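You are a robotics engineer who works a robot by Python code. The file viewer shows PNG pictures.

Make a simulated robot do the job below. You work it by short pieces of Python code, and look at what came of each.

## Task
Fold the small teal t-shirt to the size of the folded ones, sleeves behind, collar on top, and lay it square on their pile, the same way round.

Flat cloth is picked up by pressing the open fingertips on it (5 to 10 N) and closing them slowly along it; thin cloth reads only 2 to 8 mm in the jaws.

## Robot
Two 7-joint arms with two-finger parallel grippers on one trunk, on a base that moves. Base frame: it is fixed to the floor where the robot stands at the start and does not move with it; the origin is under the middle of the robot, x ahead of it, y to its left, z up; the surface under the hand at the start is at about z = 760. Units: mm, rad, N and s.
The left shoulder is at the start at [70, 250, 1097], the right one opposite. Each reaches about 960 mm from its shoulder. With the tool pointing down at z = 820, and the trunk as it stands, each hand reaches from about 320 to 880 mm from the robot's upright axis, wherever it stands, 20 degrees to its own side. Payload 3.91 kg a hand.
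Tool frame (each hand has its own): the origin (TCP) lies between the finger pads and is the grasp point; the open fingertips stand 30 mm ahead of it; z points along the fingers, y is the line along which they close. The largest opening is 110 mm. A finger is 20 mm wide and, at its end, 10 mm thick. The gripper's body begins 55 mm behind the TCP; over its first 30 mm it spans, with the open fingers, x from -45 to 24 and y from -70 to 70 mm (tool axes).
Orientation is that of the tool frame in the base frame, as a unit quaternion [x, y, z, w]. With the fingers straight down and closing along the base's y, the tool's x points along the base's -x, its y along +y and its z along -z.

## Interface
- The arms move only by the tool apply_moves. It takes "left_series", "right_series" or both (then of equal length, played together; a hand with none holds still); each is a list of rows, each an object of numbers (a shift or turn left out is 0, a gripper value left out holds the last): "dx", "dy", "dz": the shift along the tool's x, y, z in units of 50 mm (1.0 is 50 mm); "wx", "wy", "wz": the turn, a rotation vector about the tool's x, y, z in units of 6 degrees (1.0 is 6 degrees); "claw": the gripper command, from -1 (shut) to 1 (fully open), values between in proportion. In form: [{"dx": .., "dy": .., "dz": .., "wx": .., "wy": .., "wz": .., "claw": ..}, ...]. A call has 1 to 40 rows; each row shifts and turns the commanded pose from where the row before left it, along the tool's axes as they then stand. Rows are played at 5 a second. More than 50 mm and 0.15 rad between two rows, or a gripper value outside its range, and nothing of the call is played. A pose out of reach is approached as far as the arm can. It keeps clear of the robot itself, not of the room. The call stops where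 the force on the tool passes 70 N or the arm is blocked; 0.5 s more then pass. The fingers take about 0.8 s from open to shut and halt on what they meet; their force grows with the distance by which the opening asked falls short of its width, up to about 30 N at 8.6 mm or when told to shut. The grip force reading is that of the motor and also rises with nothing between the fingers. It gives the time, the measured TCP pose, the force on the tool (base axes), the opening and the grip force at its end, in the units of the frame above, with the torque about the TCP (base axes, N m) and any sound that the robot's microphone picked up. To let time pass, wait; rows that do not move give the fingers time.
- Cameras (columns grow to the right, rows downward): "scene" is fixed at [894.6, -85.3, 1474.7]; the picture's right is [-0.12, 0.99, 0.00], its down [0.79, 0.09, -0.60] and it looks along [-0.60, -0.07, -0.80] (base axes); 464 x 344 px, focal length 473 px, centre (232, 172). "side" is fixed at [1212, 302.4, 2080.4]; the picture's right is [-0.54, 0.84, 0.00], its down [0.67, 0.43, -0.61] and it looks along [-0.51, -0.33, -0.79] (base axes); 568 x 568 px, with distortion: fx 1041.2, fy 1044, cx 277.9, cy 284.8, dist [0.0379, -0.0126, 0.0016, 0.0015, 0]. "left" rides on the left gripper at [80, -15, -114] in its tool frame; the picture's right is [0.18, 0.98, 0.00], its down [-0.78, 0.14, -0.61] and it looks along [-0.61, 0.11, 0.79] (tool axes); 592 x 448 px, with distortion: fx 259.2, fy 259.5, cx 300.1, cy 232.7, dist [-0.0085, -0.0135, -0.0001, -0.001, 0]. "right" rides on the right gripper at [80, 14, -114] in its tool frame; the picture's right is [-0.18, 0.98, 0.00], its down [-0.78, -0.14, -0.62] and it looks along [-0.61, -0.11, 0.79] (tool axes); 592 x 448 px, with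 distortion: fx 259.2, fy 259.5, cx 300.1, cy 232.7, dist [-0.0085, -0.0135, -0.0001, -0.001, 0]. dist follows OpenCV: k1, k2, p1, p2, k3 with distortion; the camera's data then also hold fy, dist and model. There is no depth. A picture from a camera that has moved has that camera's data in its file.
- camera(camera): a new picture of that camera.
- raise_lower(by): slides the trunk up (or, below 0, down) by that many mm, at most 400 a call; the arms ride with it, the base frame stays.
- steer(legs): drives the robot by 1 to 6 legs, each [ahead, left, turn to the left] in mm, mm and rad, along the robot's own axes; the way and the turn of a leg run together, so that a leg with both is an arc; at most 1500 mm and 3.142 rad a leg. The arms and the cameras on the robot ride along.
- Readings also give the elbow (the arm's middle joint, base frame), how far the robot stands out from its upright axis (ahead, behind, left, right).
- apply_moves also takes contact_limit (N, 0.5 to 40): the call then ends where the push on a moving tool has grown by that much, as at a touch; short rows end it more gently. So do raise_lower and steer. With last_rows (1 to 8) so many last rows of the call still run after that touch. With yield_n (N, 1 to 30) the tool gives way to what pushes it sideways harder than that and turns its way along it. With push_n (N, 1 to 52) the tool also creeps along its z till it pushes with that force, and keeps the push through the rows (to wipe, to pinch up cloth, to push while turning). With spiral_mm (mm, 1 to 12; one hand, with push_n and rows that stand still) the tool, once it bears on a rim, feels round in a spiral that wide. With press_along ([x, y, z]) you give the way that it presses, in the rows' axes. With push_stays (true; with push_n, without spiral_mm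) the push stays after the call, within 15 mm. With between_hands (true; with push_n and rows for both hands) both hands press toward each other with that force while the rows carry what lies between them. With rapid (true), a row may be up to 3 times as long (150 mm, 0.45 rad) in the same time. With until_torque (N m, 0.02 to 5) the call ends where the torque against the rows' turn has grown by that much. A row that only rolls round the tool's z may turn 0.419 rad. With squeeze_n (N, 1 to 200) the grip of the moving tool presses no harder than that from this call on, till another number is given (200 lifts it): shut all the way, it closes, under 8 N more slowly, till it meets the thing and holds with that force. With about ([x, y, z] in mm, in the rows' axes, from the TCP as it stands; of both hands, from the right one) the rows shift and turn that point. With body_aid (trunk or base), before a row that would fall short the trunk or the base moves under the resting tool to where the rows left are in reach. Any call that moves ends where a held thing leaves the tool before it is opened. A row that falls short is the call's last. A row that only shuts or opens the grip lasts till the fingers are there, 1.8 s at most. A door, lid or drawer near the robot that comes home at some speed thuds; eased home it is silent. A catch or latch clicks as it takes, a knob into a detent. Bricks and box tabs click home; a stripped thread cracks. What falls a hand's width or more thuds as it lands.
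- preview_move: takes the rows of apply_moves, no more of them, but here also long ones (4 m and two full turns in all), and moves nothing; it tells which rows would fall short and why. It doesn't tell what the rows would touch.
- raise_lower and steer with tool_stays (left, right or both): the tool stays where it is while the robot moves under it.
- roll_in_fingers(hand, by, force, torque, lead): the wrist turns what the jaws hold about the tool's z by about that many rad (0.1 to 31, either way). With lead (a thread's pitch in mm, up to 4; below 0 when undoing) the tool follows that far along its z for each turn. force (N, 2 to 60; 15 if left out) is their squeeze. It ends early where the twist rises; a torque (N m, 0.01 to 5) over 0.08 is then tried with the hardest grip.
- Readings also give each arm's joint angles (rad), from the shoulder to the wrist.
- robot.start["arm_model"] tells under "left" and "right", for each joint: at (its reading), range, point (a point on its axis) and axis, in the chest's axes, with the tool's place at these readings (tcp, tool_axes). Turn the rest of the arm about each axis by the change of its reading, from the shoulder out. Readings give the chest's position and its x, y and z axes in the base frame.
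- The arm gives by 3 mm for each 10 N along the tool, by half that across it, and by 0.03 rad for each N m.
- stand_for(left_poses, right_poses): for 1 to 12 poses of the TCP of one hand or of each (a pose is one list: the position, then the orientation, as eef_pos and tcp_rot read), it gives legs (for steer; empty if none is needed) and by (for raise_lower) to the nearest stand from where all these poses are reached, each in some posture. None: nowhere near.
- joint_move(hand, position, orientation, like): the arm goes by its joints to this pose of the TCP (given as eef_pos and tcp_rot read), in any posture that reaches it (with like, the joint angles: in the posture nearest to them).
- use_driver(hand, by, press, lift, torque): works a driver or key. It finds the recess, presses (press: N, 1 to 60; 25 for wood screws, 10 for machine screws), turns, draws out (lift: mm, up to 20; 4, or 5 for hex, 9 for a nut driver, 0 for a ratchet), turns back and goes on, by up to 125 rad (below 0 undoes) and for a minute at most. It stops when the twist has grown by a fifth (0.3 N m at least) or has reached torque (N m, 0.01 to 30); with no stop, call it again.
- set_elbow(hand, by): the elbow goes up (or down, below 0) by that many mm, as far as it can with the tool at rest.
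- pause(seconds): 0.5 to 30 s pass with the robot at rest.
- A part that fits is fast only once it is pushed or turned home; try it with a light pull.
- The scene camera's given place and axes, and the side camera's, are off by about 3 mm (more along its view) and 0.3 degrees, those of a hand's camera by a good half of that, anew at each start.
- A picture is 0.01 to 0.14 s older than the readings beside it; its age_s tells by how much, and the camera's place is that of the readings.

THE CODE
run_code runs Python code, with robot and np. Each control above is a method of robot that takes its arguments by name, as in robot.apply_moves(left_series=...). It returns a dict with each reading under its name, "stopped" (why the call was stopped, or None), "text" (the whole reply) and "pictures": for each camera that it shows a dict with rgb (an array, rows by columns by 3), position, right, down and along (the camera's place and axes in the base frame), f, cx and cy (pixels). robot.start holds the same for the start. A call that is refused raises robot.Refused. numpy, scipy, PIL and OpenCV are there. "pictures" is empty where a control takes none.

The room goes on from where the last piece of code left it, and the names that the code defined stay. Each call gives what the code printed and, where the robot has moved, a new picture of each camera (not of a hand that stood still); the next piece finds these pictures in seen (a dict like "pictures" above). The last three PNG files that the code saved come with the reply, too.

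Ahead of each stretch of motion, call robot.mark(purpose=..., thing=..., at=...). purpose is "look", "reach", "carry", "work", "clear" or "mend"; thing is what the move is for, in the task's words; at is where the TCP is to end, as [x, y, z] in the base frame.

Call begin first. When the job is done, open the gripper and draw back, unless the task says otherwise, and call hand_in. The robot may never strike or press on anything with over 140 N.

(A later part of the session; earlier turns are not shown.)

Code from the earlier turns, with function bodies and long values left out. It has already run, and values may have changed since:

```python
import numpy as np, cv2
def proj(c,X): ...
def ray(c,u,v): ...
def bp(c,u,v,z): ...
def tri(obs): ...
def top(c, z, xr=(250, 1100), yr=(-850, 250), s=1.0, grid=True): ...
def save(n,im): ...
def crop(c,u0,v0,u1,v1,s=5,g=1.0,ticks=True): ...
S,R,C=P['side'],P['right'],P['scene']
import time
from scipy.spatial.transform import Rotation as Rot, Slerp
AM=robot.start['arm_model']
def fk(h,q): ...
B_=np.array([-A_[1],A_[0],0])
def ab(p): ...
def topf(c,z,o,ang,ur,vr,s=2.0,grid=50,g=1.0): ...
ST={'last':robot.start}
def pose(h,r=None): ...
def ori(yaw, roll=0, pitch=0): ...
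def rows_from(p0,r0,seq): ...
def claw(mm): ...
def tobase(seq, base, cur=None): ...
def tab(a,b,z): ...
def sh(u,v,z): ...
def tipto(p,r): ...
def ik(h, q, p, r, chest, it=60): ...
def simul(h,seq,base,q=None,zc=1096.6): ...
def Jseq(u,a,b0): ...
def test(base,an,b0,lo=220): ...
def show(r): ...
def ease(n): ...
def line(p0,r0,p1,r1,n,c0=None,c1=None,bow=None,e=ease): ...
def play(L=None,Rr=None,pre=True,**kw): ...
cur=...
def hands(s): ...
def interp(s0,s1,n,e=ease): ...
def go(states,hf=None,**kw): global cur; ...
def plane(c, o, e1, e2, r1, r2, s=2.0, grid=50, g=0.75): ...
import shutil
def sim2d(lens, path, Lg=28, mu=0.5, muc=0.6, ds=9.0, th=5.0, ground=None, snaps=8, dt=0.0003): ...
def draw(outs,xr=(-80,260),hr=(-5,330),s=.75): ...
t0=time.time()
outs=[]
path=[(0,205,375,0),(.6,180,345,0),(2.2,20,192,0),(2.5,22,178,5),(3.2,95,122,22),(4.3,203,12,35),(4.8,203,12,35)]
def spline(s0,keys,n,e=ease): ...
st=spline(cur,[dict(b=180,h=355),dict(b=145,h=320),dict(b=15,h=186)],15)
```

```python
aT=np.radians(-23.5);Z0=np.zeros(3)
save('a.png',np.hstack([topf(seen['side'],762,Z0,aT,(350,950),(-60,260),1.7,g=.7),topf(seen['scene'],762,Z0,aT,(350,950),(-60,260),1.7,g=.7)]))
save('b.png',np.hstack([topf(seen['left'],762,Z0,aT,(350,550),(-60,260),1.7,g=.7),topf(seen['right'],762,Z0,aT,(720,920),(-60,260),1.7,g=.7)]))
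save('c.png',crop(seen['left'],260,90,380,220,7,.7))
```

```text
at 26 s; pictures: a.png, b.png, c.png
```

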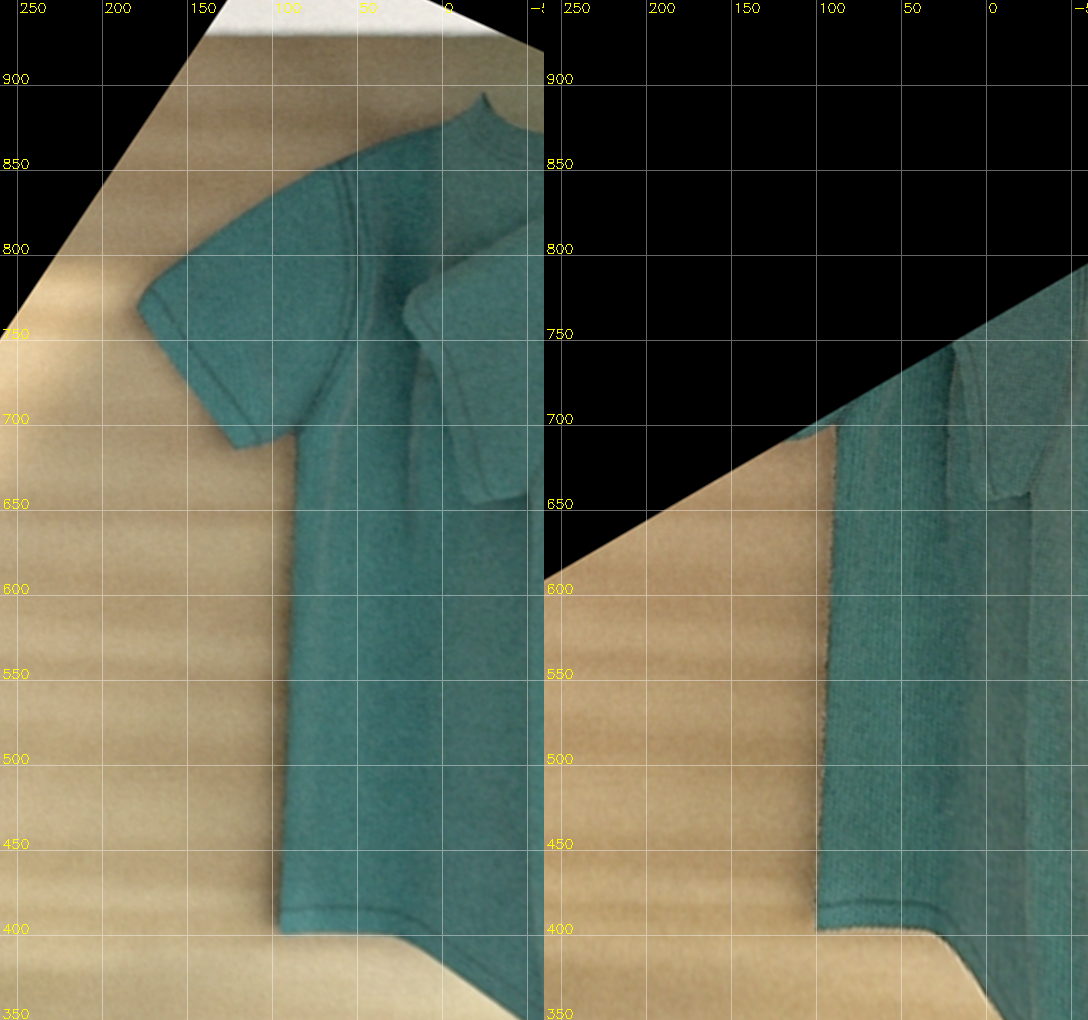

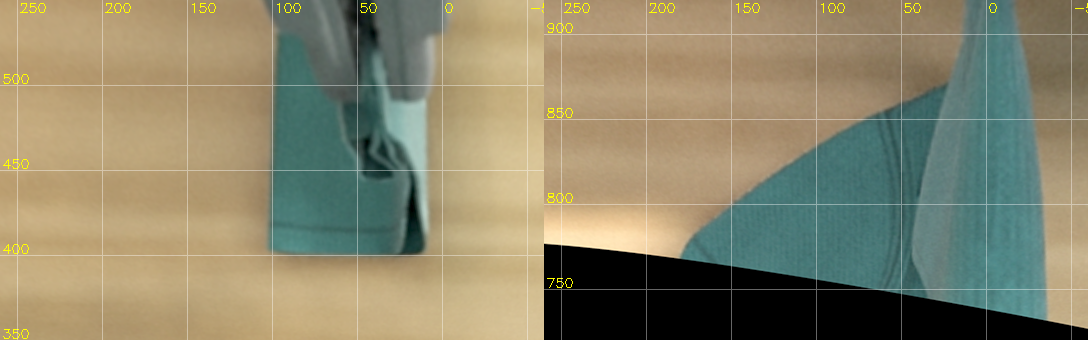

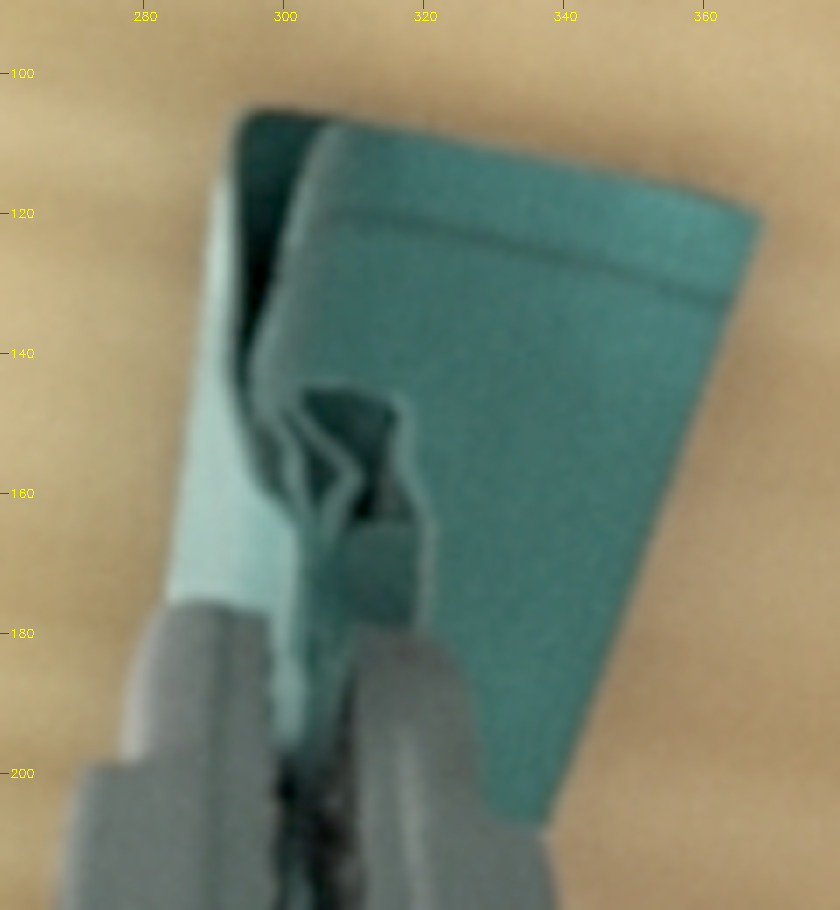

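```python
st=spline(cur,[dict(b=30,h=170,roll=7),dict(b=90,h=120,roll=22),dict(b=150,h=58,roll=32),dict(b=190,h=16,roll=35)],16)
robot.mark(purpose='work',thing='small teal t-shirt, fold the body over the sides',at=[float(x) for x in hands(st[-1])[0][0]])
r=go(st)
```

```text
t 30.8 stopped None base [83.7, -58.6, 0.171] chest [89.0, -57.0, 1097.0]
left [461.6  27.9 804.1] [412. 210. 804.] z [-0.228 -0.526 -0.819] F [0.5, -0.3, 0.0] open 5.0 grip 4.4 elbow [ 173.  592. 1034.]
right [ 861.9 -150.5  800.7] [850. 206. 801.] z [-0.228 -0.527 -0.819] F [-0.4, 0.2, 0.1] open 6.2 grip 3.6 elbow [ 627.   34. 1067.]
at 31 s; pictures: scene, right, left, side
```

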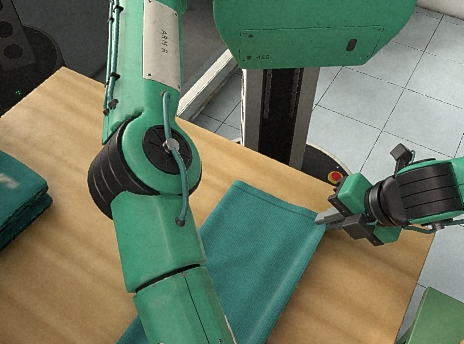

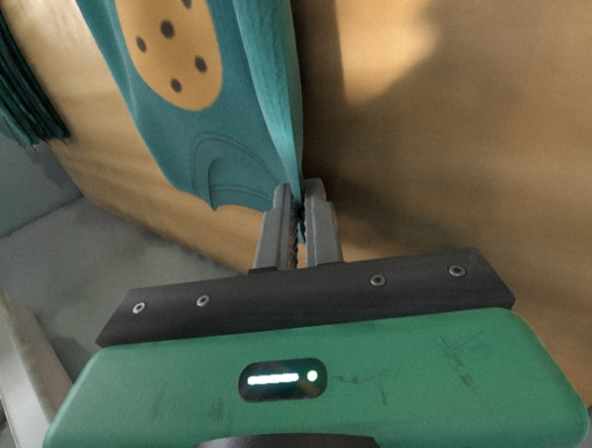

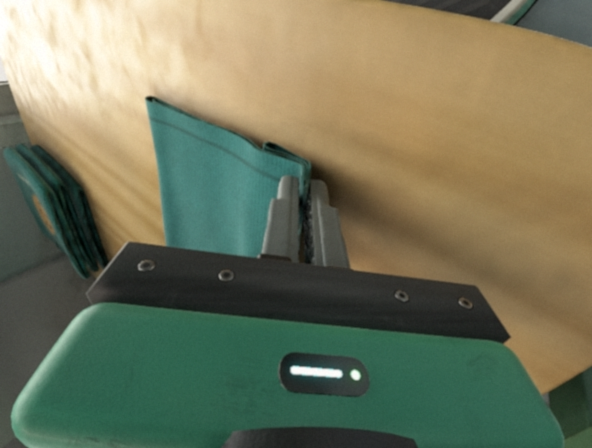

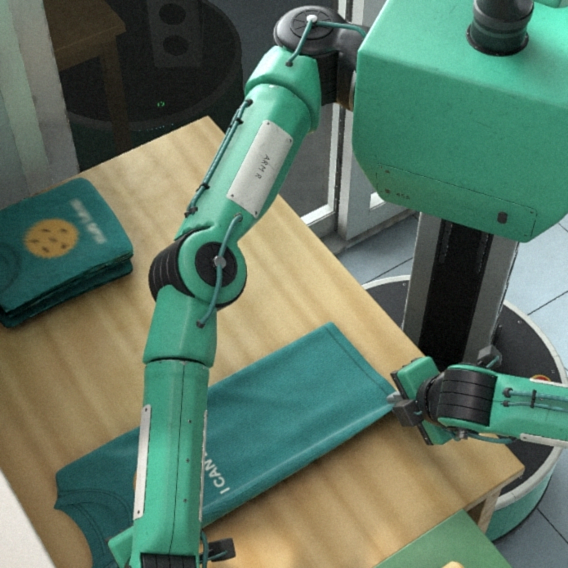

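```python
save('a.png',np.hstack([topf(seen['side'],770,Z0,aT,(350,950),(-40,260),1.7,g=.7),topf(seen['scene'],770,Z0,aT,(350,950),(-40,260),1.7,g=.7)]))
save('b.png',np.hstack([topf(seen['left'],770,Z0,aT,(350,550),(-40,260),2,g=.7),topf(seen['right'],770,Z0,aT,(720,920),(-40,260),2,g=.7)]))
save('c.png',crop(seen['left'],130,80,350,220,5,.7))
```

```text
at 31 s; pictures: a.png, b.png, c.png
```

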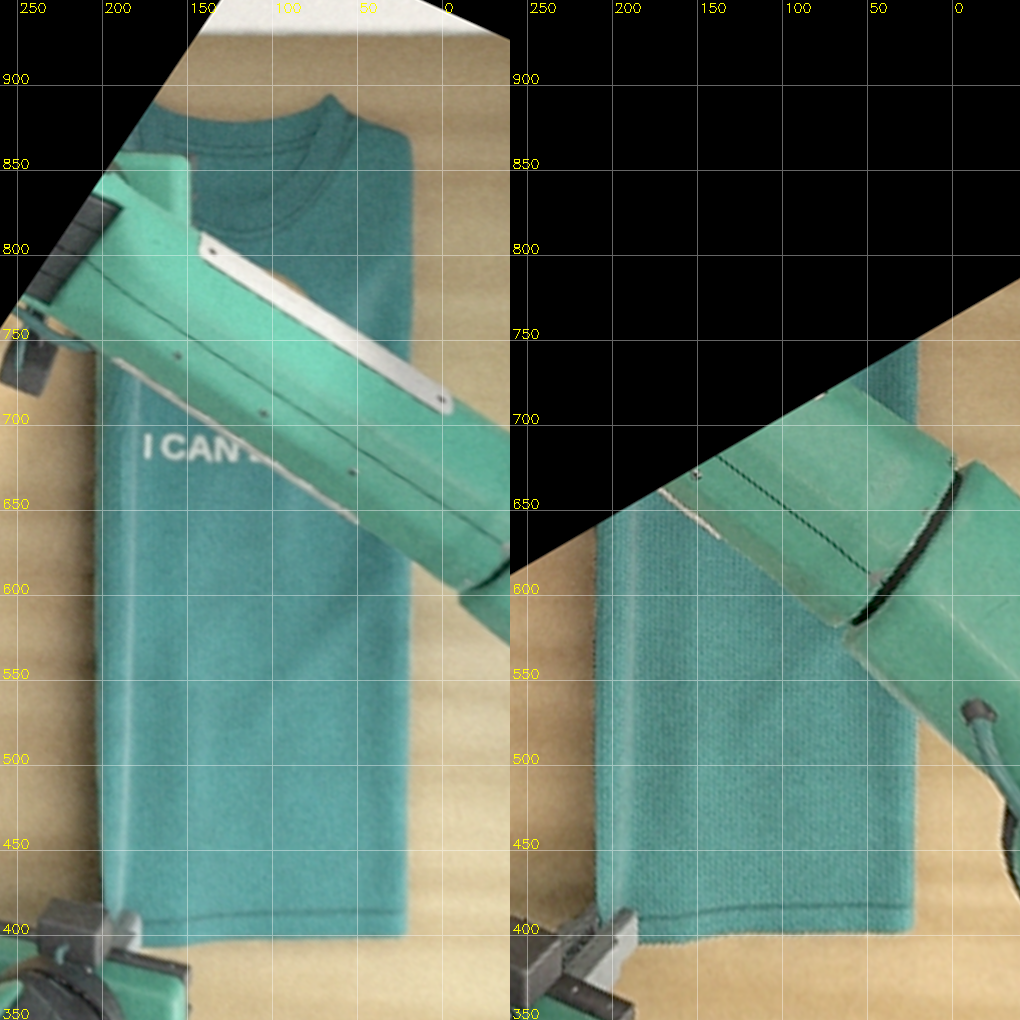

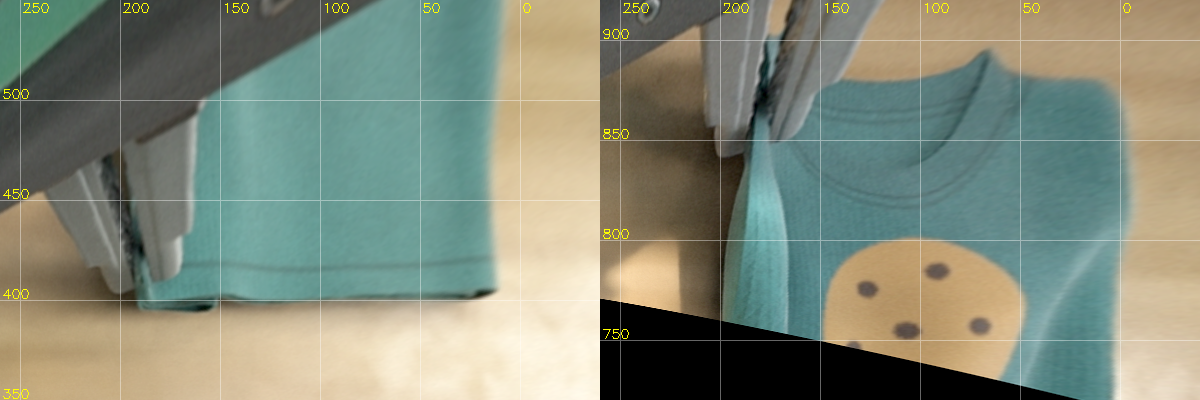

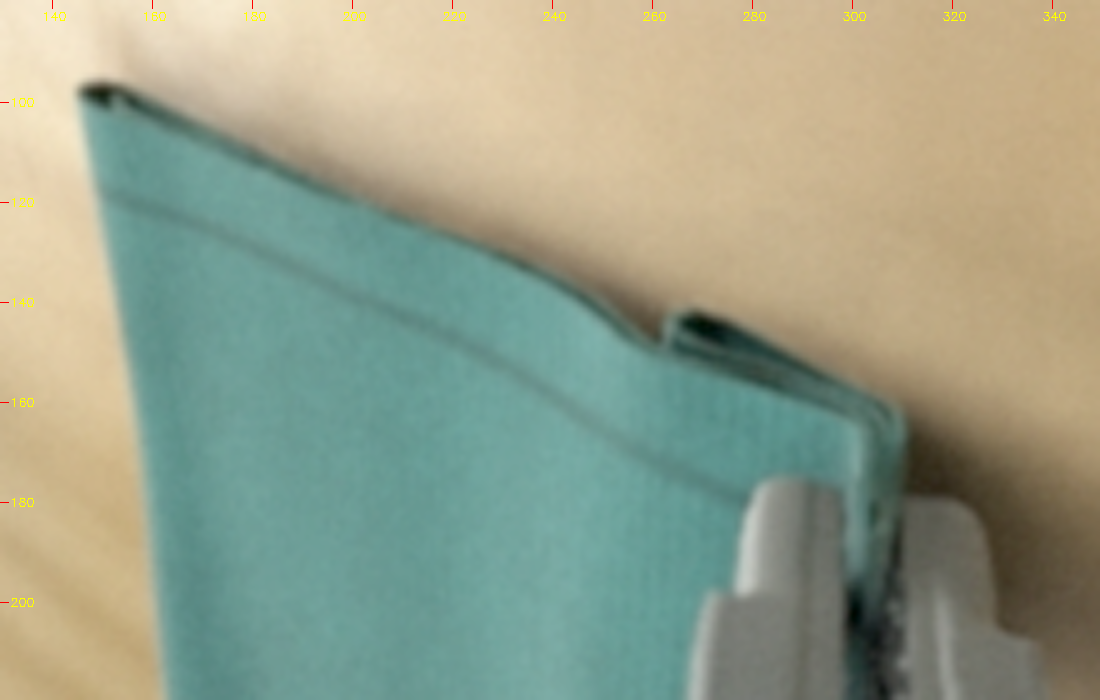

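```python
LOG=[dict(ST['last'])]
c0=dict(cur,w=5.)
st=[dict(c0,w=22.),dict(c0,w=22.),dict(c0,w=22.,b=c0['b']+2,h=c0['h']+1)]
st+=spline(st[-1],[dict(b=c0['b']+24,h=c0['h']+24,w=30,roll=32),dict(b=c0['b']+30,h=c0['h']+55,w=45,roll=22),dict(b=c0['b']+15,h=c0['h']+110,w=70,roll=8)],9)
robot.mark(purpose='clear',thing='small teal t-shirt',at=[float(x) for x in hands(st[-1])[0][0]])
r=go(st);LOG.append(r)
```

```text
t 34.2 stopped None base [83.7, -58.6, 0.171] chest [89.1, -58.0, 1097.3]
left [463.3  28.6 919. ] [413. 211. 919.] z [-0.057 -0.129 -0.99 ] F [0.0, -0.1, -0.2] open 69.8 grip 0.1 elbow [ 237.  558. 1169.]
right [ 861.2 -148.6  917.5] [849. 207. 918.] z [-0.056 -0.125 -0.991] F [0.0, 0.1, 0.1] open 70.1 grip 0.2 elbow [ 676.  -93. 1176.]
at 34 s; pictures: scene, right, left, side
```

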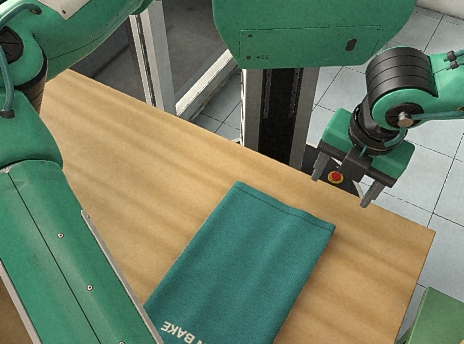

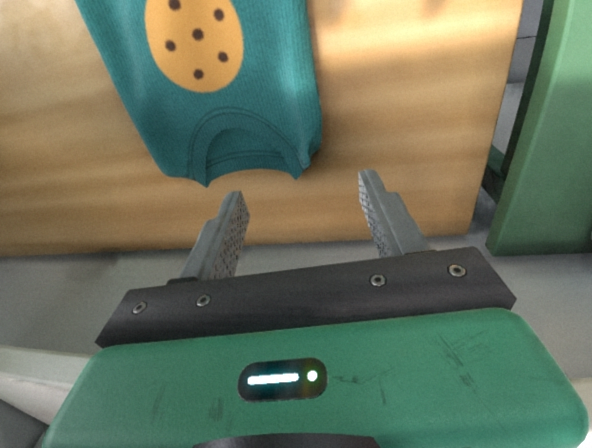

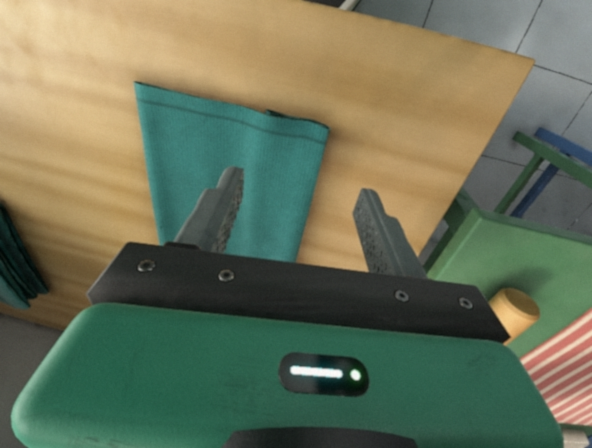

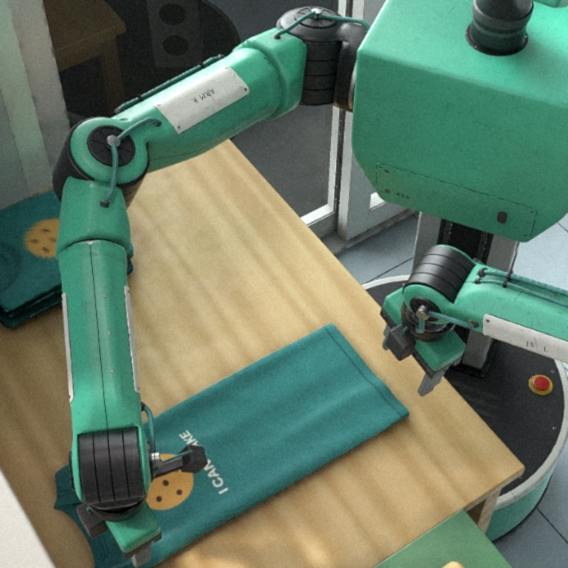

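```python
save('a.png',np.hstack([topf(seen['side'],770,Z0,aT,(350,950),(-40,260),1.7,g=.7),topf(seen['scene'],770,Z0,aT,(350,950),(-40,260),1.7,g=.7)]))
save('b.png',np.hstack([topf(seen['left'],772,Z0,aT,(350,590),(-40,260),2,g=.7),topf(seen['right'],775,Z0,aT,(690,930),(-40,260),2,g=.7)]))
for nm,o in [('sill corner',[(C,175,105),(S,371,195)]),('sill2',[(C,176,115),(S,372,208)])]:
    X,e=tri(o);print(nm,ab(X),e)
print(r['left_joint angles'],r['right_joint angles']);print([l for l in r['text'].split('\n') if 'allow' in l])
def swivel(h,q):
    _,_,pts,_=fk(h,q);s,e,w=pts[1],pts[3],pts[5];d=(w-s)/np.linalg.norm(w-s);up=np.array([0,0,1.])-d*d[2];up/=np.linalg.norm(up)
    out=np.cross(d,up)*(1 if h=='right' else -1);v=e-s
    return np.degrees(np.arctan2(v@up,v@out))
for rr in [robot.start]+LOG: print([round(swivel(h,rr[h+'_joint angles']),1) for h in ('left','right')])
print(swivel('left',[1.374, 0.239, -1.759, 2.217, 1.265, -1.499, 1.566]),swivel('right',[1.674, 0.464, -2.082, 1.246, -1.325, 1.169, -1.993]))
```

```text
sill corner [-197. -596.  139.] [array([0., 0.]), array([ 0., -0.])]
sill2 [-238. -633.   28.] [array([-0.2, -0.3]), array([0.2, 0.6])]
[1.775, 0.456, -1.738, 2.194, 1.735, -1.278, 1.122] [1.801, 0.367, -2.039, 1.018, -1.239, 1.494, -1.993]
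["left joints allow a turn about the tool's z of: [4.014, -1.92]", "right joints allow a turn about the tool's z of: [5.061, -0.873]"]
[np.float64(-2.3), np.float64(4.0)]
[np.float64(2.4), np.float64(35.8)]
[np.float64(11.3), np.float64(25.1)]
-2.7368685304524445 25.384387857645176
at 34 s; pictures: a.png, b.png
```

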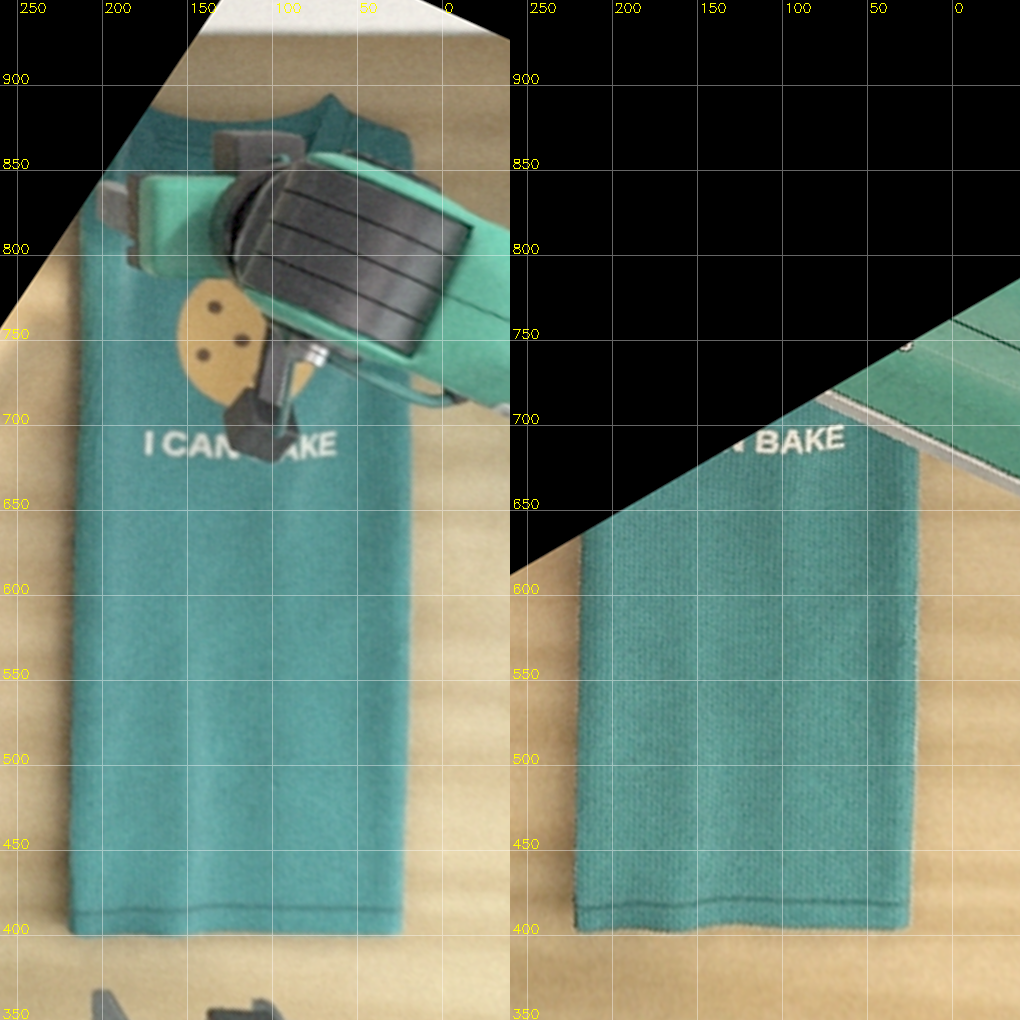

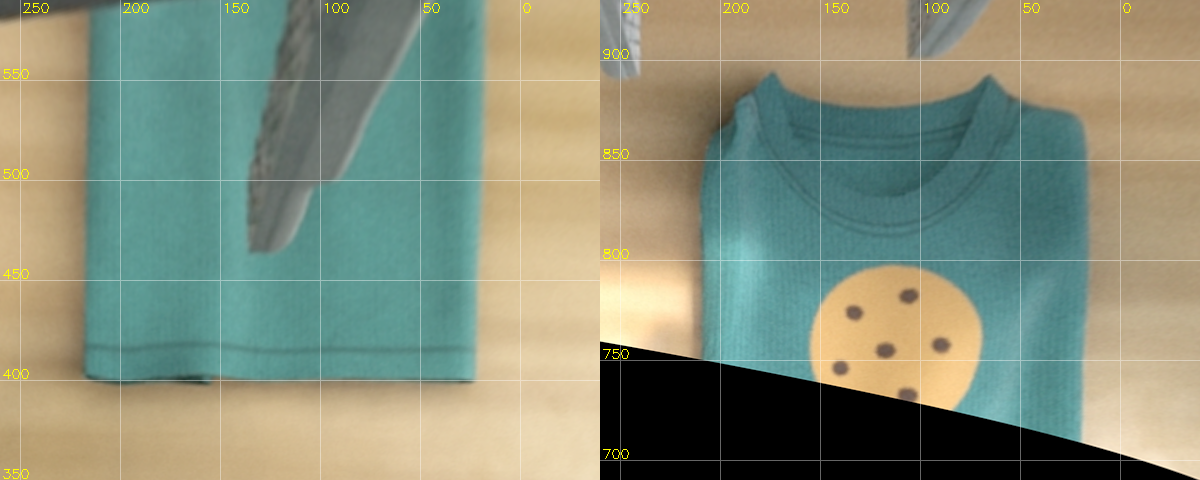

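```python
def rot_tab(yaw_t,roll,outL):
    # yaw_t: line frame heading in table deg; roll>0: fingers point ahead (+a); handled in hands2
    pass
def hands2(s,cfg=None):
    cfg=cfg or CFG
    yw=np.radians(s['yaw']);u=np.array([np.cos(yw),np.sin(yw),0]);v=np.array([-u[1],u[0],0])
    c=tab(s['a'],s['b'],762+s['h']);out=[]
    for h,sg in (('left',1),('right',-1)):
        y0,tl=cfg[h]
        # outward tilt: wrist goes to sg*v ; roll: wrist goes to -u
        r=Rot.from_rotvec(-v*np.radians(s['roll']))*Rot.from_rotvec(-sg*u*np.radians(tl))*ori(s['yaw']+y0)
        out.append((tipto(c+sg*v*s['D']/2,r),r,None if s.get('w') is None else claw(s['w'])))
    return out
KEY=[dict(a=640,b=118,h=60,roll=0),dict(a=640,b=118,h=0,roll=0),dict(a=650,b=100,h=290,roll=5),dict(a=760,b=-150,h=320,roll=15),dict(a=850,b=-340,h=300,roll=25),dict(a=720,b=-340,h=180,roll=30),dict(a=605,b=-340,h=70,roll=35)]
KEY=[dict(k,yaw=-24.7,D=146) for k in KEY]
def chest_of(ba,bb,hd,zc):
    p=tab(ba,bb,zc);Rm=Rot.from_euler('z',hd-23.5,degrees=True).as_matrix();return (p+Rm@[4,0,0],Rm)
def ikpath(h,q,poses,ch,sub=4):
    res=[];t,Rm,_,_=fk(h,q);p0=ch[1]@t+ch[0];r0=Rot.from_matrix(ch[1]@Rm)
    for p,r,*_ in poses:
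        for pp,rr,_ in line(p0,r0,p,r,sub):
            q,e,pts=ik(h,q,pp,rr,ch,it=10)
        q,e,pts=ik(h,q,p,r,ch,it=10)
        res.append((q,e,pts));p0,r0=p,r
    return res
def report(cfg,stand,q0=None,hs=('left','right'),keys=None):
    ch=chest_of(*stand)
    for i,h in enumerate(('left','right')):
        if h not in hs: continue
        res=ikpath(h,ST['last'][h+'_joint angles'] if q0 is None else q0[h],[hands2(k,cfg)[i] for k in keys or KEY],ch)
        for q,e,pts in res: print(h,'e',round(e),q.round(2),'sw',round(swivel(h,q)),'el',ab(pts[3]),'wr',ab(pts[5]))
CFG={'left':(90,30),'right':(-90,0)}
report(CFG,(140,40,-20,1200))
CFG={'left':(-90,15),'right':(-90,0)}
report(CFG,(140,40,-20,1200),hs=('left',))
```

```text
left e 0 [ 1.43  1.43 -2.    2.15  1.56 -0.66  2.49] sw 18 el [ 496.  596. 1181.] wr [ 644.  301. 1013.]
left e 0 [ 1.33  1.34 -2.06  2.05  1.51 -0.52  2.48] sw 23 el [ 521.  578. 1165.] wr [644. 301. 953.]
left e 0 [ 1.81  1.51 -1.68  2.31  1.83 -1.15  2.65] sw -3 el [ 468.  611. 1208.] wr [ 637.  283. 1242.]
left e 1 [ 1.8   0.77 -1.69  1.9   1.55 -1.01  3.  ] sw 6 el [ 658.  400. 1266.] wr [ 714.   34. 1266.]
left e 0 [ 1.71  0.28 -1.71  1.33  1.4  -0.92  2.94] sw 9 el [ 686.  204. 1253.] wr [ 773. -155. 1235.]
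left e 1 [ 1.    0.21 -1.13  1.71  0.55 -1.36  3.  ] sw -34 el [632. 198. 996.] wr [ 629. -155. 1107.]
left e 0 [ 0.6   0.12 -1.16  1.82  0.07 -1.38  3.  ] sw -52 el [522. 198. 877.] wr [ 499. -155.  988.]
right e 0 [ 1.67 -0.22 -2.11  1.46 -1.39  1.03 -0.3 ] sw 29 el [ 519. -252. 1228.] wr [ 638.   45. 1042.]
right e 0 [ 1.56 -0.25 -2.18  1.38 -1.44  0.97 -0.31] sw 29 el [ 521. -240. 1188.] wr [638.  45. 982.]
right e 0 [ 2.01 -0.07 -1.85  1.59 -1.2   1.25 -0.34] sw 30 el [ 477. -296. 1367.] wr [ 629.   27. 1271.]
right e 0 [ 1.99  0.34 -1.94  1.51 -1.34  1.2  -0.79] sw 24 el [ 413. -447. 1352.] wr [ 701. -222. 1294.]
right e 0 [ 1.85  0.47 -1.93  1.16 -1.39  1.05 -1.23] sw 19 el [ 396. -494. 1295.] wr [ 755. -411. 1261.]
right e 0 [ 1.83  0.78 -2.12  1.74 -1.82  0.77 -0.79] sw 22 el [ 302. -569. 1268.] wr [ 608. -411. 1132.]
right e 0 [ 1.61  1.01 -2.17  2.01 -2.47  0.69 -0.4 ] sw 21 el [ 223. -605. 1199.] wr [ 477. -410. 1012.]
left e 0 [ 1.56  1.3  -2.09  2.19  1.34 -0.91 -0.33] sw 16 el [ 538.  568. 1189.] wr [ 643.  248. 1035.]
left e 0 [ 1.45  1.23 -2.13  2.1   1.24 -0.78 -0.29] sw 21 el [ 558.  550. 1172.] wr [643. 248. 975.]
left e 0 [ 1.97  1.35 -1.81  2.31  1.74 -1.36 -0.3 ] sw 0 el [ 517.  581. 1237.] wr [ 634.  230. 1264.]
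left e 0 [ 1.91  0.63 -1.78  1.82  1.59 -1.22 -0.07] sw 12 el [ 665.  349. 1308.] wr [ 708.  -19. 1287.]
left e 0 [ 1.79  0.13 -1.8   1.19  1.47 -1.13 -0.18] sw 17 el [ 670.  149. 1286.] wr [ 763. -208. 1255.]
left e 0 [ 1.73  0.09 -1.97  1.59  1.11 -1.09  0.39] sw 22 el [ 670.  134. 1259.] wr [ 616. -208. 1126.]
left e 0 [ 1.57 -0.08 -2.1   1.71  0.8  -1.24  0.79] sw 22 el [ 648.   69. 1193.] wr [ 486. -207. 1006.]
at 34 s; pictures: none, as the robot has not moved
```

```python
def set_sw(h,q,target):
    q=np.array(q,float);rg=np.array(AM[h]['range']);t0,R0_,_,_=fk(h,q);ch=(np.zeros(3),np.eye(3))
    for _ in range(200):
        s=swivel(h,q)
        if abs(s-target)<.7: break
        t,Rm,pts,axs=fk(h,q);J=np.vstack([np.cross(axs,t-pts).T,200*axs.T]);nv=np.linalg.svd(J)[2][-1]
        ds_=(swivel(h,q+1e-3*nv)-s)/1e-3
        qn=q+nv*np.clip((target-s)/ds_,-.04,.04)
        if (qn<rg[:,0]+.03).any() or (qn>rg[:,1]-.03).any(): break
        q,_,_=ik(h,qn,t0,Rot.from_matrix(R0_),ch,it=3)
    return q
CFG={'left':(-90,15),'right':(-90,0)}
for stand in [(140,40,-20,1100),(140,40,-20,1250),(140,40,-20,1400),(140,100,-20,1250),(140,100,-10,1250),(140,100,-10,1400),(100,60,-5,1250)]:
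    ch=chest_of(*stand)
    res=ikpath('right',ST['last']['right_joint angles'],[hands2(k)[1] for k in KEY[:5]],ch,sub=3)
    print(stand,'err',[round(x[1]) for x in res],'q2',round(res[1][0][1],2))
    for sw in (45,70):
        q=set_sw('right',res[-1][0],sw)
        r2=ikpath('right',q,[hands2(k)[1] for k in KEY[4:]],ch,sub=3)
        print('   ',sw,[(round(swivel('right',x[0])),int(ab(x[2][3])[1]),round(x[1])) for x in r2],r2[-1][0].round(2))
```

```text
(140, 40, -20, 1100) err [0, 0, 0, 0, 0] q2 -0.21
    45 [(44, -433, 0), (45, -504, 0), (33, -583, 0)] [ 2.13  0.9  -2.56  2.11 -2.24  0.59 -0.34]
    70 [(53, -414, 0), (45, -504, 0), (33, -583, 0)] [ 2.13  0.9  -2.56  2.11 -2.24  0.59 -0.34]
(140, 40, -20, 1250) err [0, 0, 0, 0, 0] q2 -0.27
    45 [(45, -452, 0), (46, -517, 0), (32, -591, 0)] [ 1.65  0.88 -2.39  1.94 -2.69  0.58 -0.1 ]
    70 [(52, -435, 0), (46, -517, 0), (32, -591, 0)] [ 1.65  0.88 -2.39  1.94 -2.69  0.58 -0.1 ]
(140, 40, -20, 1400) err [0, 0, 0, 0, 0] q2 -0.35
    45 [(45, -451, 0), (43, -517, 0), (22, -569, 6)] [ 1.08  0.83 -1.99  1.62 -2.86  0.52 -0.18]
    70 [(52, -437, 0), (45, -514, 0), (22, -569, 7)] [ 1.09  0.83 -1.99  1.62 -2.86  0.52 -0.18]
(140, 100, -20, 1250) err [0, 0, 0, 0, 0] q2 -0.14
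    45 [(45, -407, 0), (44, -479, 0), (32, -542, 0)] [ 1.66  0.97 -2.38  1.84 -2.55  0.46 -0.32]
    70 [(50, -396, 0), (44, -479, 0), (32, -542, 0)] [ 1.66  0.97 -2.38  1.84 -2.55  0.46 -0.32]
(140, 100, -10, 1250) err [0, 0, 0, 0, 0] q2 0.04
    45 [(42, -437, 0), (35, -515, 0), (31, -552, 0)] [ 1.7   1.26 -2.44  1.95 -2.64  0.48 -0.31]
    70 [(42, -437, 0), (35, -515, 0), (31, -552, 0)] [ 1.7   1.26 -2.44  1.95 -2.64  0.48 -0.31]
(140, 100, -10, 1400) err [0, 0, 0, 0, 0] q2 -0.04
    45 [(45, -434, 0), (41, -500, 0), (25, -529, 8)] [ 0.85  1.13 -1.73  1.63 -2.86  0.41 -0.27]
    70 [(46, -431, 0), (41, -500, 0), (25, -529, 8)] [ 0.85  1.13 -1.73  1.63 -2.86  0.41 -0.27]
(100, 60, -5, 1250) err [0, 0, 0, 0, 0] q2 0.04
    45 [(40, -459, 0), (34, -539, 0), (31, -580, 0)] [ 1.71  1.25 -2.45  1.97 -2.7   0.55 -0.17]
    70 [(40, -459, 0), (34, -539, 0), (31, -580, 0)] [ 1.71  1.25 -2.45  1.97 -2.7   0.55 -0.17]
at 34 s; pictures: none, as the robot has not moved
```

```python
for stand in [(140,60,-15,1250),(140,60,-15,1350),(130,80,-18,1300)]:
    ch=chest_of(*stand)
    res=ikpath('right',ST['last']['right_joint angles'],[hands2(k)[1] for k in KEY[:1]],ch,sub=6)
    print(stand)
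    for sw in (-25,-45,-65):
        q=set_sw('right',res[-1][0],sw)
        r2=ikpath('right',q,[hands2(k)[1] for k in KEY],ch,sub=3)
        print('  sw',sw)
        for q,e,pts in r2: print('     e',round(e),q.round(2),'sw',round(swivel('right',q)),'el',ab(pts[3]))
```

```text
(140, 60, -15, 1250)
  sw -25
     e 0 [ 1.01  0.05 -1.46  1.51 -2.13  1.6  -0.39] sw -25 el [ 473. -287. 1041.]
     e 0 [ 0.95  0.04 -1.51  1.41 -2.19  1.5  -0.44] sw -25 el [ 461. -278. 1019.]
     e 0 [ 1.29  0.06 -1.22  1.71 -1.91  1.9  -0.28] sw -25 el [ 516. -303. 1147.]
     e 0 [ 1.33  0.49 -1.12  1.62 -1.97  1.73 -0.81] sw -22 el [ 441. -456. 1174.]
     e 0 [ 1.31  0.61 -1.07  1.25 -2.02  1.41 -1.27] sw -23 el [ 405. -493. 1174.]
     e 0 [ 0.98  0.94 -1.08  1.75 -2.15  1.16 -1.05] sw -14 el [ 268. -556. 1120.]
     e 0 [ 0.64  1.15 -1.13  1.96 -2.48  0.83 -0.81] sw -1 el [ 161. -574. 1113.]
  sw -45
     e 0 [ 0.79 -0.01 -1.19  1.51 -2.4   1.79 -0.55] sw -45 el [ 429. -253.  975.]
     e 0 [ 0.74 -0.01 -1.24  1.41 -2.45  1.67 -0.59] sw -45 el [ 415. -250.  961.]
     e 1 [ 1.19  0.02 -1.12  1.71 -2.02  2.01 -0.33] sw -33 el [ 509. -285. 1112.]
     e 0 [ 1.25  0.45 -0.99  1.62 -2.05  1.81 -0.85] sw -29 el [ 444. -442. 1145.]
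     e 0 [ 1.24  0.58 -0.94  1.25 -2.1   1.47 -1.31] sw -30 el [ 409. -482. 1153.]
     e 0 [ 0.86  0.9  -0.92  1.75 -2.2   1.23 -1.1 ] sw -20 el [ 266. -545. 1091.]
     e 0 [ 0.49  1.12 -0.94  1.96 -2.47  0.87 -0.89] sw -6 el [ 150. -565. 1089.]
  sw -65
     e 0 [ 0.59 -0.12 -0.94  1.51 -2.71  1.93 -0.77] sw -65 el [ 382. -198.  929.]
     e 0 [ 0.55 -0.1  -0.98  1.41 -2.74  1.79 -0.79] sw -65 el [ 367. -200.  919.]
     e 7 [ 1.17  0.01 -1.1   1.71 -2.04  2.01 -0.34] sw -34 el [ 508. -281. 1106.]
     e 0 [ 1.24  0.44 -0.97  1.62 -2.07  1.82 -0.86] sw -30 el [ 444. -440. 1141.]
     e 0 [ 1.23  0.57 -0.92  1.25 -2.12  1.48 -1.31] sw -31 el [ 409. -481. 1150.]
     e 0 [ 0.85  0.89 -0.9   1.75 -2.21  1.24 -1.11] sw -21 el [ 265. -543. 1087.]
     e 0 [ 0.47  1.11 -0.91  1.96 -2.47  0.88 -0.91] sw -7 el [ 148. -563. 1086.]
(140, 60, -15, 1350)
  sw -25
     e 0 [ 0.91  0.02 -1.54  1.32 -2.22  1.43 -0.47] sw -25 el [ 453. -269. 1106.]
     e 0 [ 0.85 -0.02 -1.58  1.17 -2.25  1.32 -0.53] sw -25 el [ 441. -250. 1087.]
     e 0 [ 1.17  0.09 -1.34  1.69 -2.04  1.76 -0.32] sw -24 el [ 497. -311. 1198.]
     e 0 [ 1.23  0.52 -1.24  1.62 -2.04  1.55 -0.8 ] sw -18 el [ 424. -461. 1238.]
     e 0 [ 1.21  0.62 -1.17  1.22 -2.03  1.22 -1.26] sw -18 el [ 394. -491. 1242.]
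     e 0 [ 0.91  0.9  -1.21  1.64 -2.25  0.96 -1.02] sw -9 el [ 269. -546. 1195.]
     e 0 [ 0.57  1.04 -1.22  1.77 -2.64  0.66 -0.74] sw 1 el [ 177. -556. 1172.]
  sw -45
     e 0 [ 0.71 -0.02 -1.26  1.32 -2.48  1.59 -0.62] sw -45 el [ 406. -243. 1051.]
     e 0 [ 0.67 -0.04 -1.29  1.17 -2.51  1.45 -0.67] sw -45 el [ 396. -229. 1041.]
     e 0 [ 0.92 -0.   -1.08  1.69 -2.33  2.   -0.49] sw -45 el [ 462. -265. 1117.]
     e 0 [ 1.    0.4  -0.9   1.62 -2.28  1.76 -0.94] sw -37 el [ 418. -421. 1162.]
     e 0 [ 1.04  0.53 -0.81  1.22 -2.26  1.38 -1.37] sw -36 el [ 396. -461. 1185.]
     e 0 [ 0.63  0.79 -0.79  1.64 -2.36  1.13 -1.2 ] sw -27 el [ 252. -510. 1124.]
     e 0 [ 0.25  0.93 -0.77  1.77 -2.59  0.78 -1.04] sw -15 el [ 138. -520. 1112.]
  sw -65
     e 0 [ 0.52 -0.1  -1.    1.32 -2.75  1.7  -0.81] sw -65 el [ 360. -198. 1014.]
     e 0 [ 0.5  -0.12 -1.02  1.17 -2.78  1.55 -0.84] sw -65 el [ 353. -190. 1009.]
     e 11 [ 0.87 -0.03 -1.02  1.69 -2.4   2.01 -0.54] sw -50 el [ 453. -250. 1101.]
     e 0 [ 0.96  0.37 -0.83  1.62 -2.33  1.8  -0.97] sw -41 el [ 417. -409. 1147.]
     e 0 [ 1.01  0.5  -0.74  1.22 -2.31  1.41 -1.39] sw -40 el [ 398. -453. 1174.]
     e 0 [ 0.58  0.75 -0.7   1.64 -2.39  1.17 -1.24] sw -31 el [ 249. -499. 1108.]
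     e 0 [ 0.19  0.88 -0.66  1.77 -2.58  0.81 -1.11] sw -19 el [ 130. -507. 1096.]
(130, 80, -18, 1300)
  sw -25
     e 0 [ 0.97  0.01 -1.5   1.37 -2.17  1.51 -0.5 ] sw -25 el [ 440. -266. 1076.]
     e 0 [ 0.91 -0.02 -1.54  1.25 -2.22  1.4  -0.55] sw -25 el [ 428. -251. 1055.]
     e 0 [ 1.23  0.05 -1.28  1.66 -1.98  1.82 -0.38] sw -24 el [ 481. -298. 1174.]
     e 0 [ 1.29  0.44 -1.18  1.53 -2.01  1.62 -0.88] sw -21 el [ 412. -436. 1208.]
     e 0 [ 1.29  0.52 -1.12  1.1  -2.02  1.3  -1.36] sw -22 el [ 391. -459. 1212.]
     e 0 [ 0.97  0.84 -1.14  1.6  -2.17  1.06 -1.13] sw -14 el [ 256. -524. 1151.]
     e 0 [ 0.65  1.03 -1.17  1.79 -2.47  0.75 -0.91] sw -3 el [ 151. -540. 1130.]
  sw -45
     e 0 [ 0.76 -0.03 -1.23  1.37 -2.44  1.68 -0.66] sw -45 el [ 397. -235. 1017.]
     e 0 [ 0.71 -0.05 -1.26  1.25 -2.48  1.55 -0.7 ] sw -45 el [ 385. -225. 1004.]
     e 1 [ 1.05 -0.02 -1.08  1.66 -2.2   2.01 -0.49] sw -40 el [ 462. -261. 1110.]
     e 0 [ 1.14  0.36 -0.93  1.53 -2.19  1.77 -0.97] sw -35 el [ 414. -407. 1153.]
     e 0 [ 1.18  0.45 -0.87  1.1  -2.2   1.41 -1.43] sw -35 el [ 397. -439. 1174.]
     e 0 [ 0.78  0.75 -0.84  1.6  -2.28  1.2  -1.25] sw -27 el [ 250. -497. 1096.]
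     e 0 [ 0.41  0.94 -0.82  1.79 -2.47  0.85 -1.1 ] sw -16 el [ 128. -513. 1080.]
  sw -65
     e 0 [ 0.57 -0.13 -0.96  1.37 -2.74  1.8  -0.85] sw -65 el [ 354. -183.  976.]
     e 0 [ 0.54 -0.13 -0.99  1.25 -2.76  1.66 -0.88] sw -65 el [ 343. -179.  968.]
     e 9 [ 1.02 -0.04 -1.05  1.66 -2.24  2.01 -0.51] sw -43 el [ 459. -255. 1102.]
     e 0 [ 1.12  0.35 -0.9   1.53 -2.22  1.79 -0.99] sw -37 el [ 414. -402. 1146.]
     e 0 [ 1.16  0.44 -0.83  1.1  -2.22  1.42 -1.44] sw -37 el [ 397. -436. 1169.]
     e 0 [ 0.76  0.74 -0.8   1.6  -2.29  1.22 -1.26] sw -29 el [ 250. -493. 1089.]
     e 0 [ 0.38  0.93 -0.78  1.79 -2.47  0.87 -1.13] sw -17 el [ 125. -508. 1073.]
at 34 s; pictures: none, as the robot has not moved
```

```python
KEY=[dict(a=640,b=118,h=60,roll=0),dict(a=640,b=118,h=0,roll=0),dict(a=650,b=100,h=290,roll=10),dict(a=760,b=-150,h=320,roll=25),dict(a=850,b=-340,h=300,roll=35),dict(a=720,b=-340,h=180,roll=35),dict(a=605,b=-340,h=70,roll=35),dict(a=560,b=-340,h=130,roll=25)]
KEY=[dict(k,yaw=-24.7,D=146) for k in KEY]
for stand in [(110,60,-15,1100),(110,60,-15,1200),(110,60,-15,1300),(90,80,-15,1250)]:
    ch=chest_of(*stand)
    res=ikpath('right',ST['last']['right_joint angles'],[hands2(k)[1] for k in KEY[:5]],ch,sub=4)
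    rl=ikpath('left',ST['last']['left_joint angles'],[hands2(k)[0] for k in KEY],ch,sub=4)
    print(stand,[round(x[1]) for x in res],'left',[(round(x[1]),round(x[0][1],2),round(x[0][3],2)) for x in rl])
    for sw in (-60,-85):
        q=set_sw('right',res[-1][0],sw)
        r2=ikpath('right',q,[hands2(k)[1] for k in KEY[4:]],ch,sub=3)
        print('  sw',sw)
        for q,e,pts in r2: print('     e',round(e),q.round(2),'sw',round(swivel('right',q)),'el',ab(pts[3]))
```

```text
(110, 60, -15, 1100) [0, 0, 0, 0, 0] left [(0, np.float64(1.16), np.float64(2.14)), (0, np.float64(1.13), np.float64(2.09)), (0, np.float64(1.11), np.float64(2.13)), (0, np.float64(0.45), np.float64(1.64)), (0, np.float64(-0.08), np.float64(0.93)), (0, np.float64(-0.03), np.float64(1.43)), (0, np.float64(-0.14), np.float64(1.63)), (0, np.float64(-0.1), np.float64(1.68))]
  sw -60
     e 0 [ 1.27  0.34 -0.43  1.19 -2.48  1.69 -1.5 ] sw -60 el [ 436. -416. 1007.]
     e 0 [ 0.82  0.54 -0.31  1.75 -2.42  1.73 -1.38] sw -56 el [ 318. -462.  879.]
     e 0 [ 0.35  0.69 -0.16  2.06 -2.41  1.57 -1.34] sw -49 el [ 170. -474.  816.]
     e 0 [ 0.5   0.74 -0.14  2.12 -2.23  1.9  -1.26] sw -49 el [ 198. -499.  850.]
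  sw -85
     e 0 [ 1.21  0.14 -0.09  1.19 -2.83  1.8  -1.71] sw -82 el [ 465. -350.  982.]
     e 0 [ 0.76  0.22  0.01  1.75 -2.77  1.91 -1.69] sw -81 el [ 366. -357.  833.]
     e 0 [ 0.34  0.25  0.14  2.07 -2.71  1.83 -1.74] sw -79 el [ 232. -337.  744.]
     e 3 [ 0.48  0.59 -0.04  2.12 -2.35  2.01 -1.37] sw -59 el [ 222. -459.  817.]
(110, 60, -15, 1200) [0, 0, 0, 0, 0] left [(0, np.float64(1.09), np.float64(2.05)), (0, np.float64(1.03), np.float64(1.97)), (0, np.float64(1.14), np.float64(2.21)), (0, np.float64(0.46), np.float64(1.73)), (0, np.float64(-0.06), np.float64(1.01)), (0, np.float64(-0.06), np.float64(1.4)), (0, np.float64(-0.17), np.float64(1.54)), (0, np.float64(-0.13), np.float64(1.64))]
  sw -60
     e 0 [ 1.08  0.35 -0.41  1.26 -2.52  1.58 -1.51] sw -60 el [ 411. -414. 1041.]
     e 0 [ 0.63  0.53 -0.31  1.73 -2.49  1.55 -1.42] sw -55 el [ 276. -448.  932.]
     e 0 [ 0.19  0.65 -0.2   1.97 -2.51  1.34 -1.4 ] sw -47 el [ 130. -452.  891.]
     e 0 [ 0.28  0.73 -0.17  2.08 -2.36  1.67 -1.32] sw -45 el [ 145. -482.  919.]
  sw -85
     e 0 [ 1.03  0.16 -0.1   1.26 -2.82  1.68 -1.71] sw -80 el [ 436. -348. 1016.]
     e 0 [ 0.58  0.23 -0.01  1.73 -2.77  1.71 -1.7 ] sw -78 el [ 313. -348.  887.]
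     e 0 [ 0.17  0.27  0.11  1.97 -2.72  1.55 -1.76] sw -75 el [ 169. -325.  825.]
     e 0 [ 0.27  0.33  0.11  2.08 -2.67  1.92 -1.68] sw -73 el [ 196. -358.  843.]
(110, 60, -15, 1300) [0, 0, 0, 0, 0] left [(0, np.float64(0.98), np.float64(1.9)), (0, np.float64(0.9), np.float64(1.78)), (0, np.float64(1.13), np.float64(2.22)), (0, np.float64(0.44), np.float64(1.74)), (0, np.float64(-0.07), np.float64(1.0)), (0, np.float64(-0.09), np.float64(1.31)), (0, np.float64(-0.2), np.float64(1.37)), (0, np.float64(-0.15), np.float64(1.52))]
  sw -60
     e 0 [ 0.93  0.34 -0.4   1.26 -2.57  1.43 -1.54] sw -60 el [ 385. -404. 1089.]
     e 0 [ 0.49  0.5  -0.32  1.65 -2.56  1.34 -1.47] sw -54 el [ 243. -428.  999.]
     e 0 [ 0.1   0.6  -0.25  1.8  -2.59  1.12 -1.46] sw -46 el [ 109. -427.  972.]
     e 0 [ 0.14  0.69 -0.22  1.97 -2.48  1.44 -1.38] sw -43 el [ 111. -459.  996.]
  sw -85
     e 0 [ 0.88  0.16 -0.1   1.26 -2.82  1.52 -1.73] sw -79 el [ 405. -340. 1065.]
     e 0 [ 0.44  0.23 -0.03  1.65 -2.78  1.48 -1.74] sw -76 el [ 269. -336.  958.]
     e 0 [ 0.07  0.27  0.06  1.8  -2.73  1.29 -1.8 ] sw -72 el [ 132. -314.  918.]
     e 0 [ 0.11  0.33  0.07  1.97 -2.7   1.65 -1.72] sw -69 el [ 140. -342.  928.]
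(90, 80, -15, 1250) [0, 0, 0, 0, 0] left [(0, np.float64(0.97), np.float64(1.92)), (0, np.float64(0.91), np.float64(1.82)), (0, np.float64(1.07), np.float64(2.16)), (0, np.float64(0.4), np.float64(1.64)), (0, np.float64(-0.15), np.float64(0.83)), (0, np.float64(-0.12), np.float64(1.24)), (0, np.float64(-0.22), np.float64(1.36)), (0, np.float64(-0.17), np.float64(1.49))]
  sw -60
     e 0 [ 1.06  0.34 -0.42  1.14 -2.53  1.45 -1.58] sw -60 el [ 389. -390. 1082.]
     e 0 [ 0.61  0.53 -0.33  1.6  -2.5   1.41 -1.48] sw -54 el [ 252. -424.  976.]
     e 0 [ 0.2   0.64 -0.24  1.81 -2.52  1.21 -1.46] sw -46 el [ 115. -428.  938.]
     e 0 [ 0.26  0.73 -0.22  1.95 -2.39  1.53 -1.39] sw -43 el [ 120. -459.  966.]
  sw -85
     e 0 [ 1.01  0.16 -0.09  1.14 -2.82  1.54 -1.76] sw -81 el [ 411. -329. 1058.]
     e 0 [ 0.56  0.24 -0.    1.6  -2.77  1.56 -1.76] sw -78 el [ 285. -328.  932.]
     e 0 [ 0.17  0.27  0.1   1.81 -2.71  1.41 -1.82] sw -74 el [ 149. -307.  875.]
     e 0 [ 0.24  0.34  0.1   1.95 -2.68  1.77 -1.73] sw -72 el [ 164. -337.  890.]
at 34 s; pictures: none, as the robot has not moved
```

```python
CFG={'left':(-90,15),'right':(-90,0)}
bx=ST['last']['robot x, y, heading'];print(ab([bx[0],bx[1],0]),np.degrees(bx[2])+23.5)
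now=(100,-20,np.degrees(bx[2])+23.5,1097)
hov=dict(a=640,b=118,h=80,roll=0,yaw=-24.7,D=175)
qq={}
for i,h in enumerate(('left','right')):
    res=ikpath(h,ST['last'][h+'_joint angles'],[hands2(hov)[i]],chest_of(*now),sub=12);q=res[-1][0];print(h,res[-1][1].round(1),q.round(2),ab(res[-1][2][3]))
    for t in np.linspace(0,1,9)[1:]:
        stn=np.array(now)*(1-t)+np.array((110,60,-15,1097))*t
        q,e,pts=ik(h,q,*hands2(hov)[i][:2],chest_of(*stn),it=25)
    print('  after',round(e,1),q.round(2),ab(pts[3]),swivel(h,q));qq[h]=q
HL,HR=hands2(hov)
L=line(*pose('left'),HL[0],HL[1],14,70,76,bow=B_*40);Rr=line(*pose('right'),HR[0],HR[1],14,70,76,bow=-B_*40)
print(robot.preview_move(left_series=rows_from(*pose('left'),L),right_series=rows_from(*pose('right'),Rr))['text'])
# clearance between the grippers, from point clouds
def cloud(h):
    g=np.array(np.meshgrid(np.linspace(-45,26,5),np.linspace(-78,78,8),np.linspace(-115,-55,4))).reshape(3,-1).T
    cam=np.array(np.meshgrid(np.linspace(70,115,3),np.linspace(-22,22,3)+(14 if h=='right' else -15),np.linspace(-155,-105,3))).reshape(3,-1).T
    th=np.linspace(0,2*np.pi,12);wr=np.array([[60*np.cos(t),60*np.sin(t),z] for t in th for z in (-150,-190,-230)])
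    f=np.array([[x,y,z] for x in (-10,10) for y in (-55,0,55) for z in (30,0,-40)])
    return np.vstack([g,cam,wr,f])
from scipy.spatial.distance import cdist
def gap(l,r): return cdist(l[1].apply(cloud('left'))+l[0],r[1].apply(cloud('right'))+r[0]).min().round()
print([gap(l,r) for l,r in zip(L,Rr)], gap(*hands2(KEY[1])))
```

```text
[100. -20.   0.] 33.29757829673708
left 0.0 [ 1.53  0.12 -1.64  1.36  1.77 -1.34 -0.97] [ 339.  472. 1082.]
  after 0.0 [ 1.58  1.21 -1.71  2.15  1.61 -1.22 -0.41] [ 492.  598. 1096.] 4.098268816131351
right 0.0 [ 2.08  0.87 -2.3   2.13 -1.46  1.13  0.14] [ 660. -305. 1217.]
  after 0.0 [ 1.83  0.01 -1.97  1.57 -1.28  1.19 -0.36] [ 493. -283. 1195.] 26.95431723911223
every row is in reach
[np.float64(247.0), np.float64(227.0), np.float64(205.0), np.float64(183.0), np.float64(161.0), np.float64(141.0), np.float64(123.0), np.float64(106.0), np.float64(92.0), np.float64(79.0), np.float64(68.0), np.float64(60.0), np.float64(54.0), np.float64(49.0)] 20.0
at 34 s; pictures: scene, side
```

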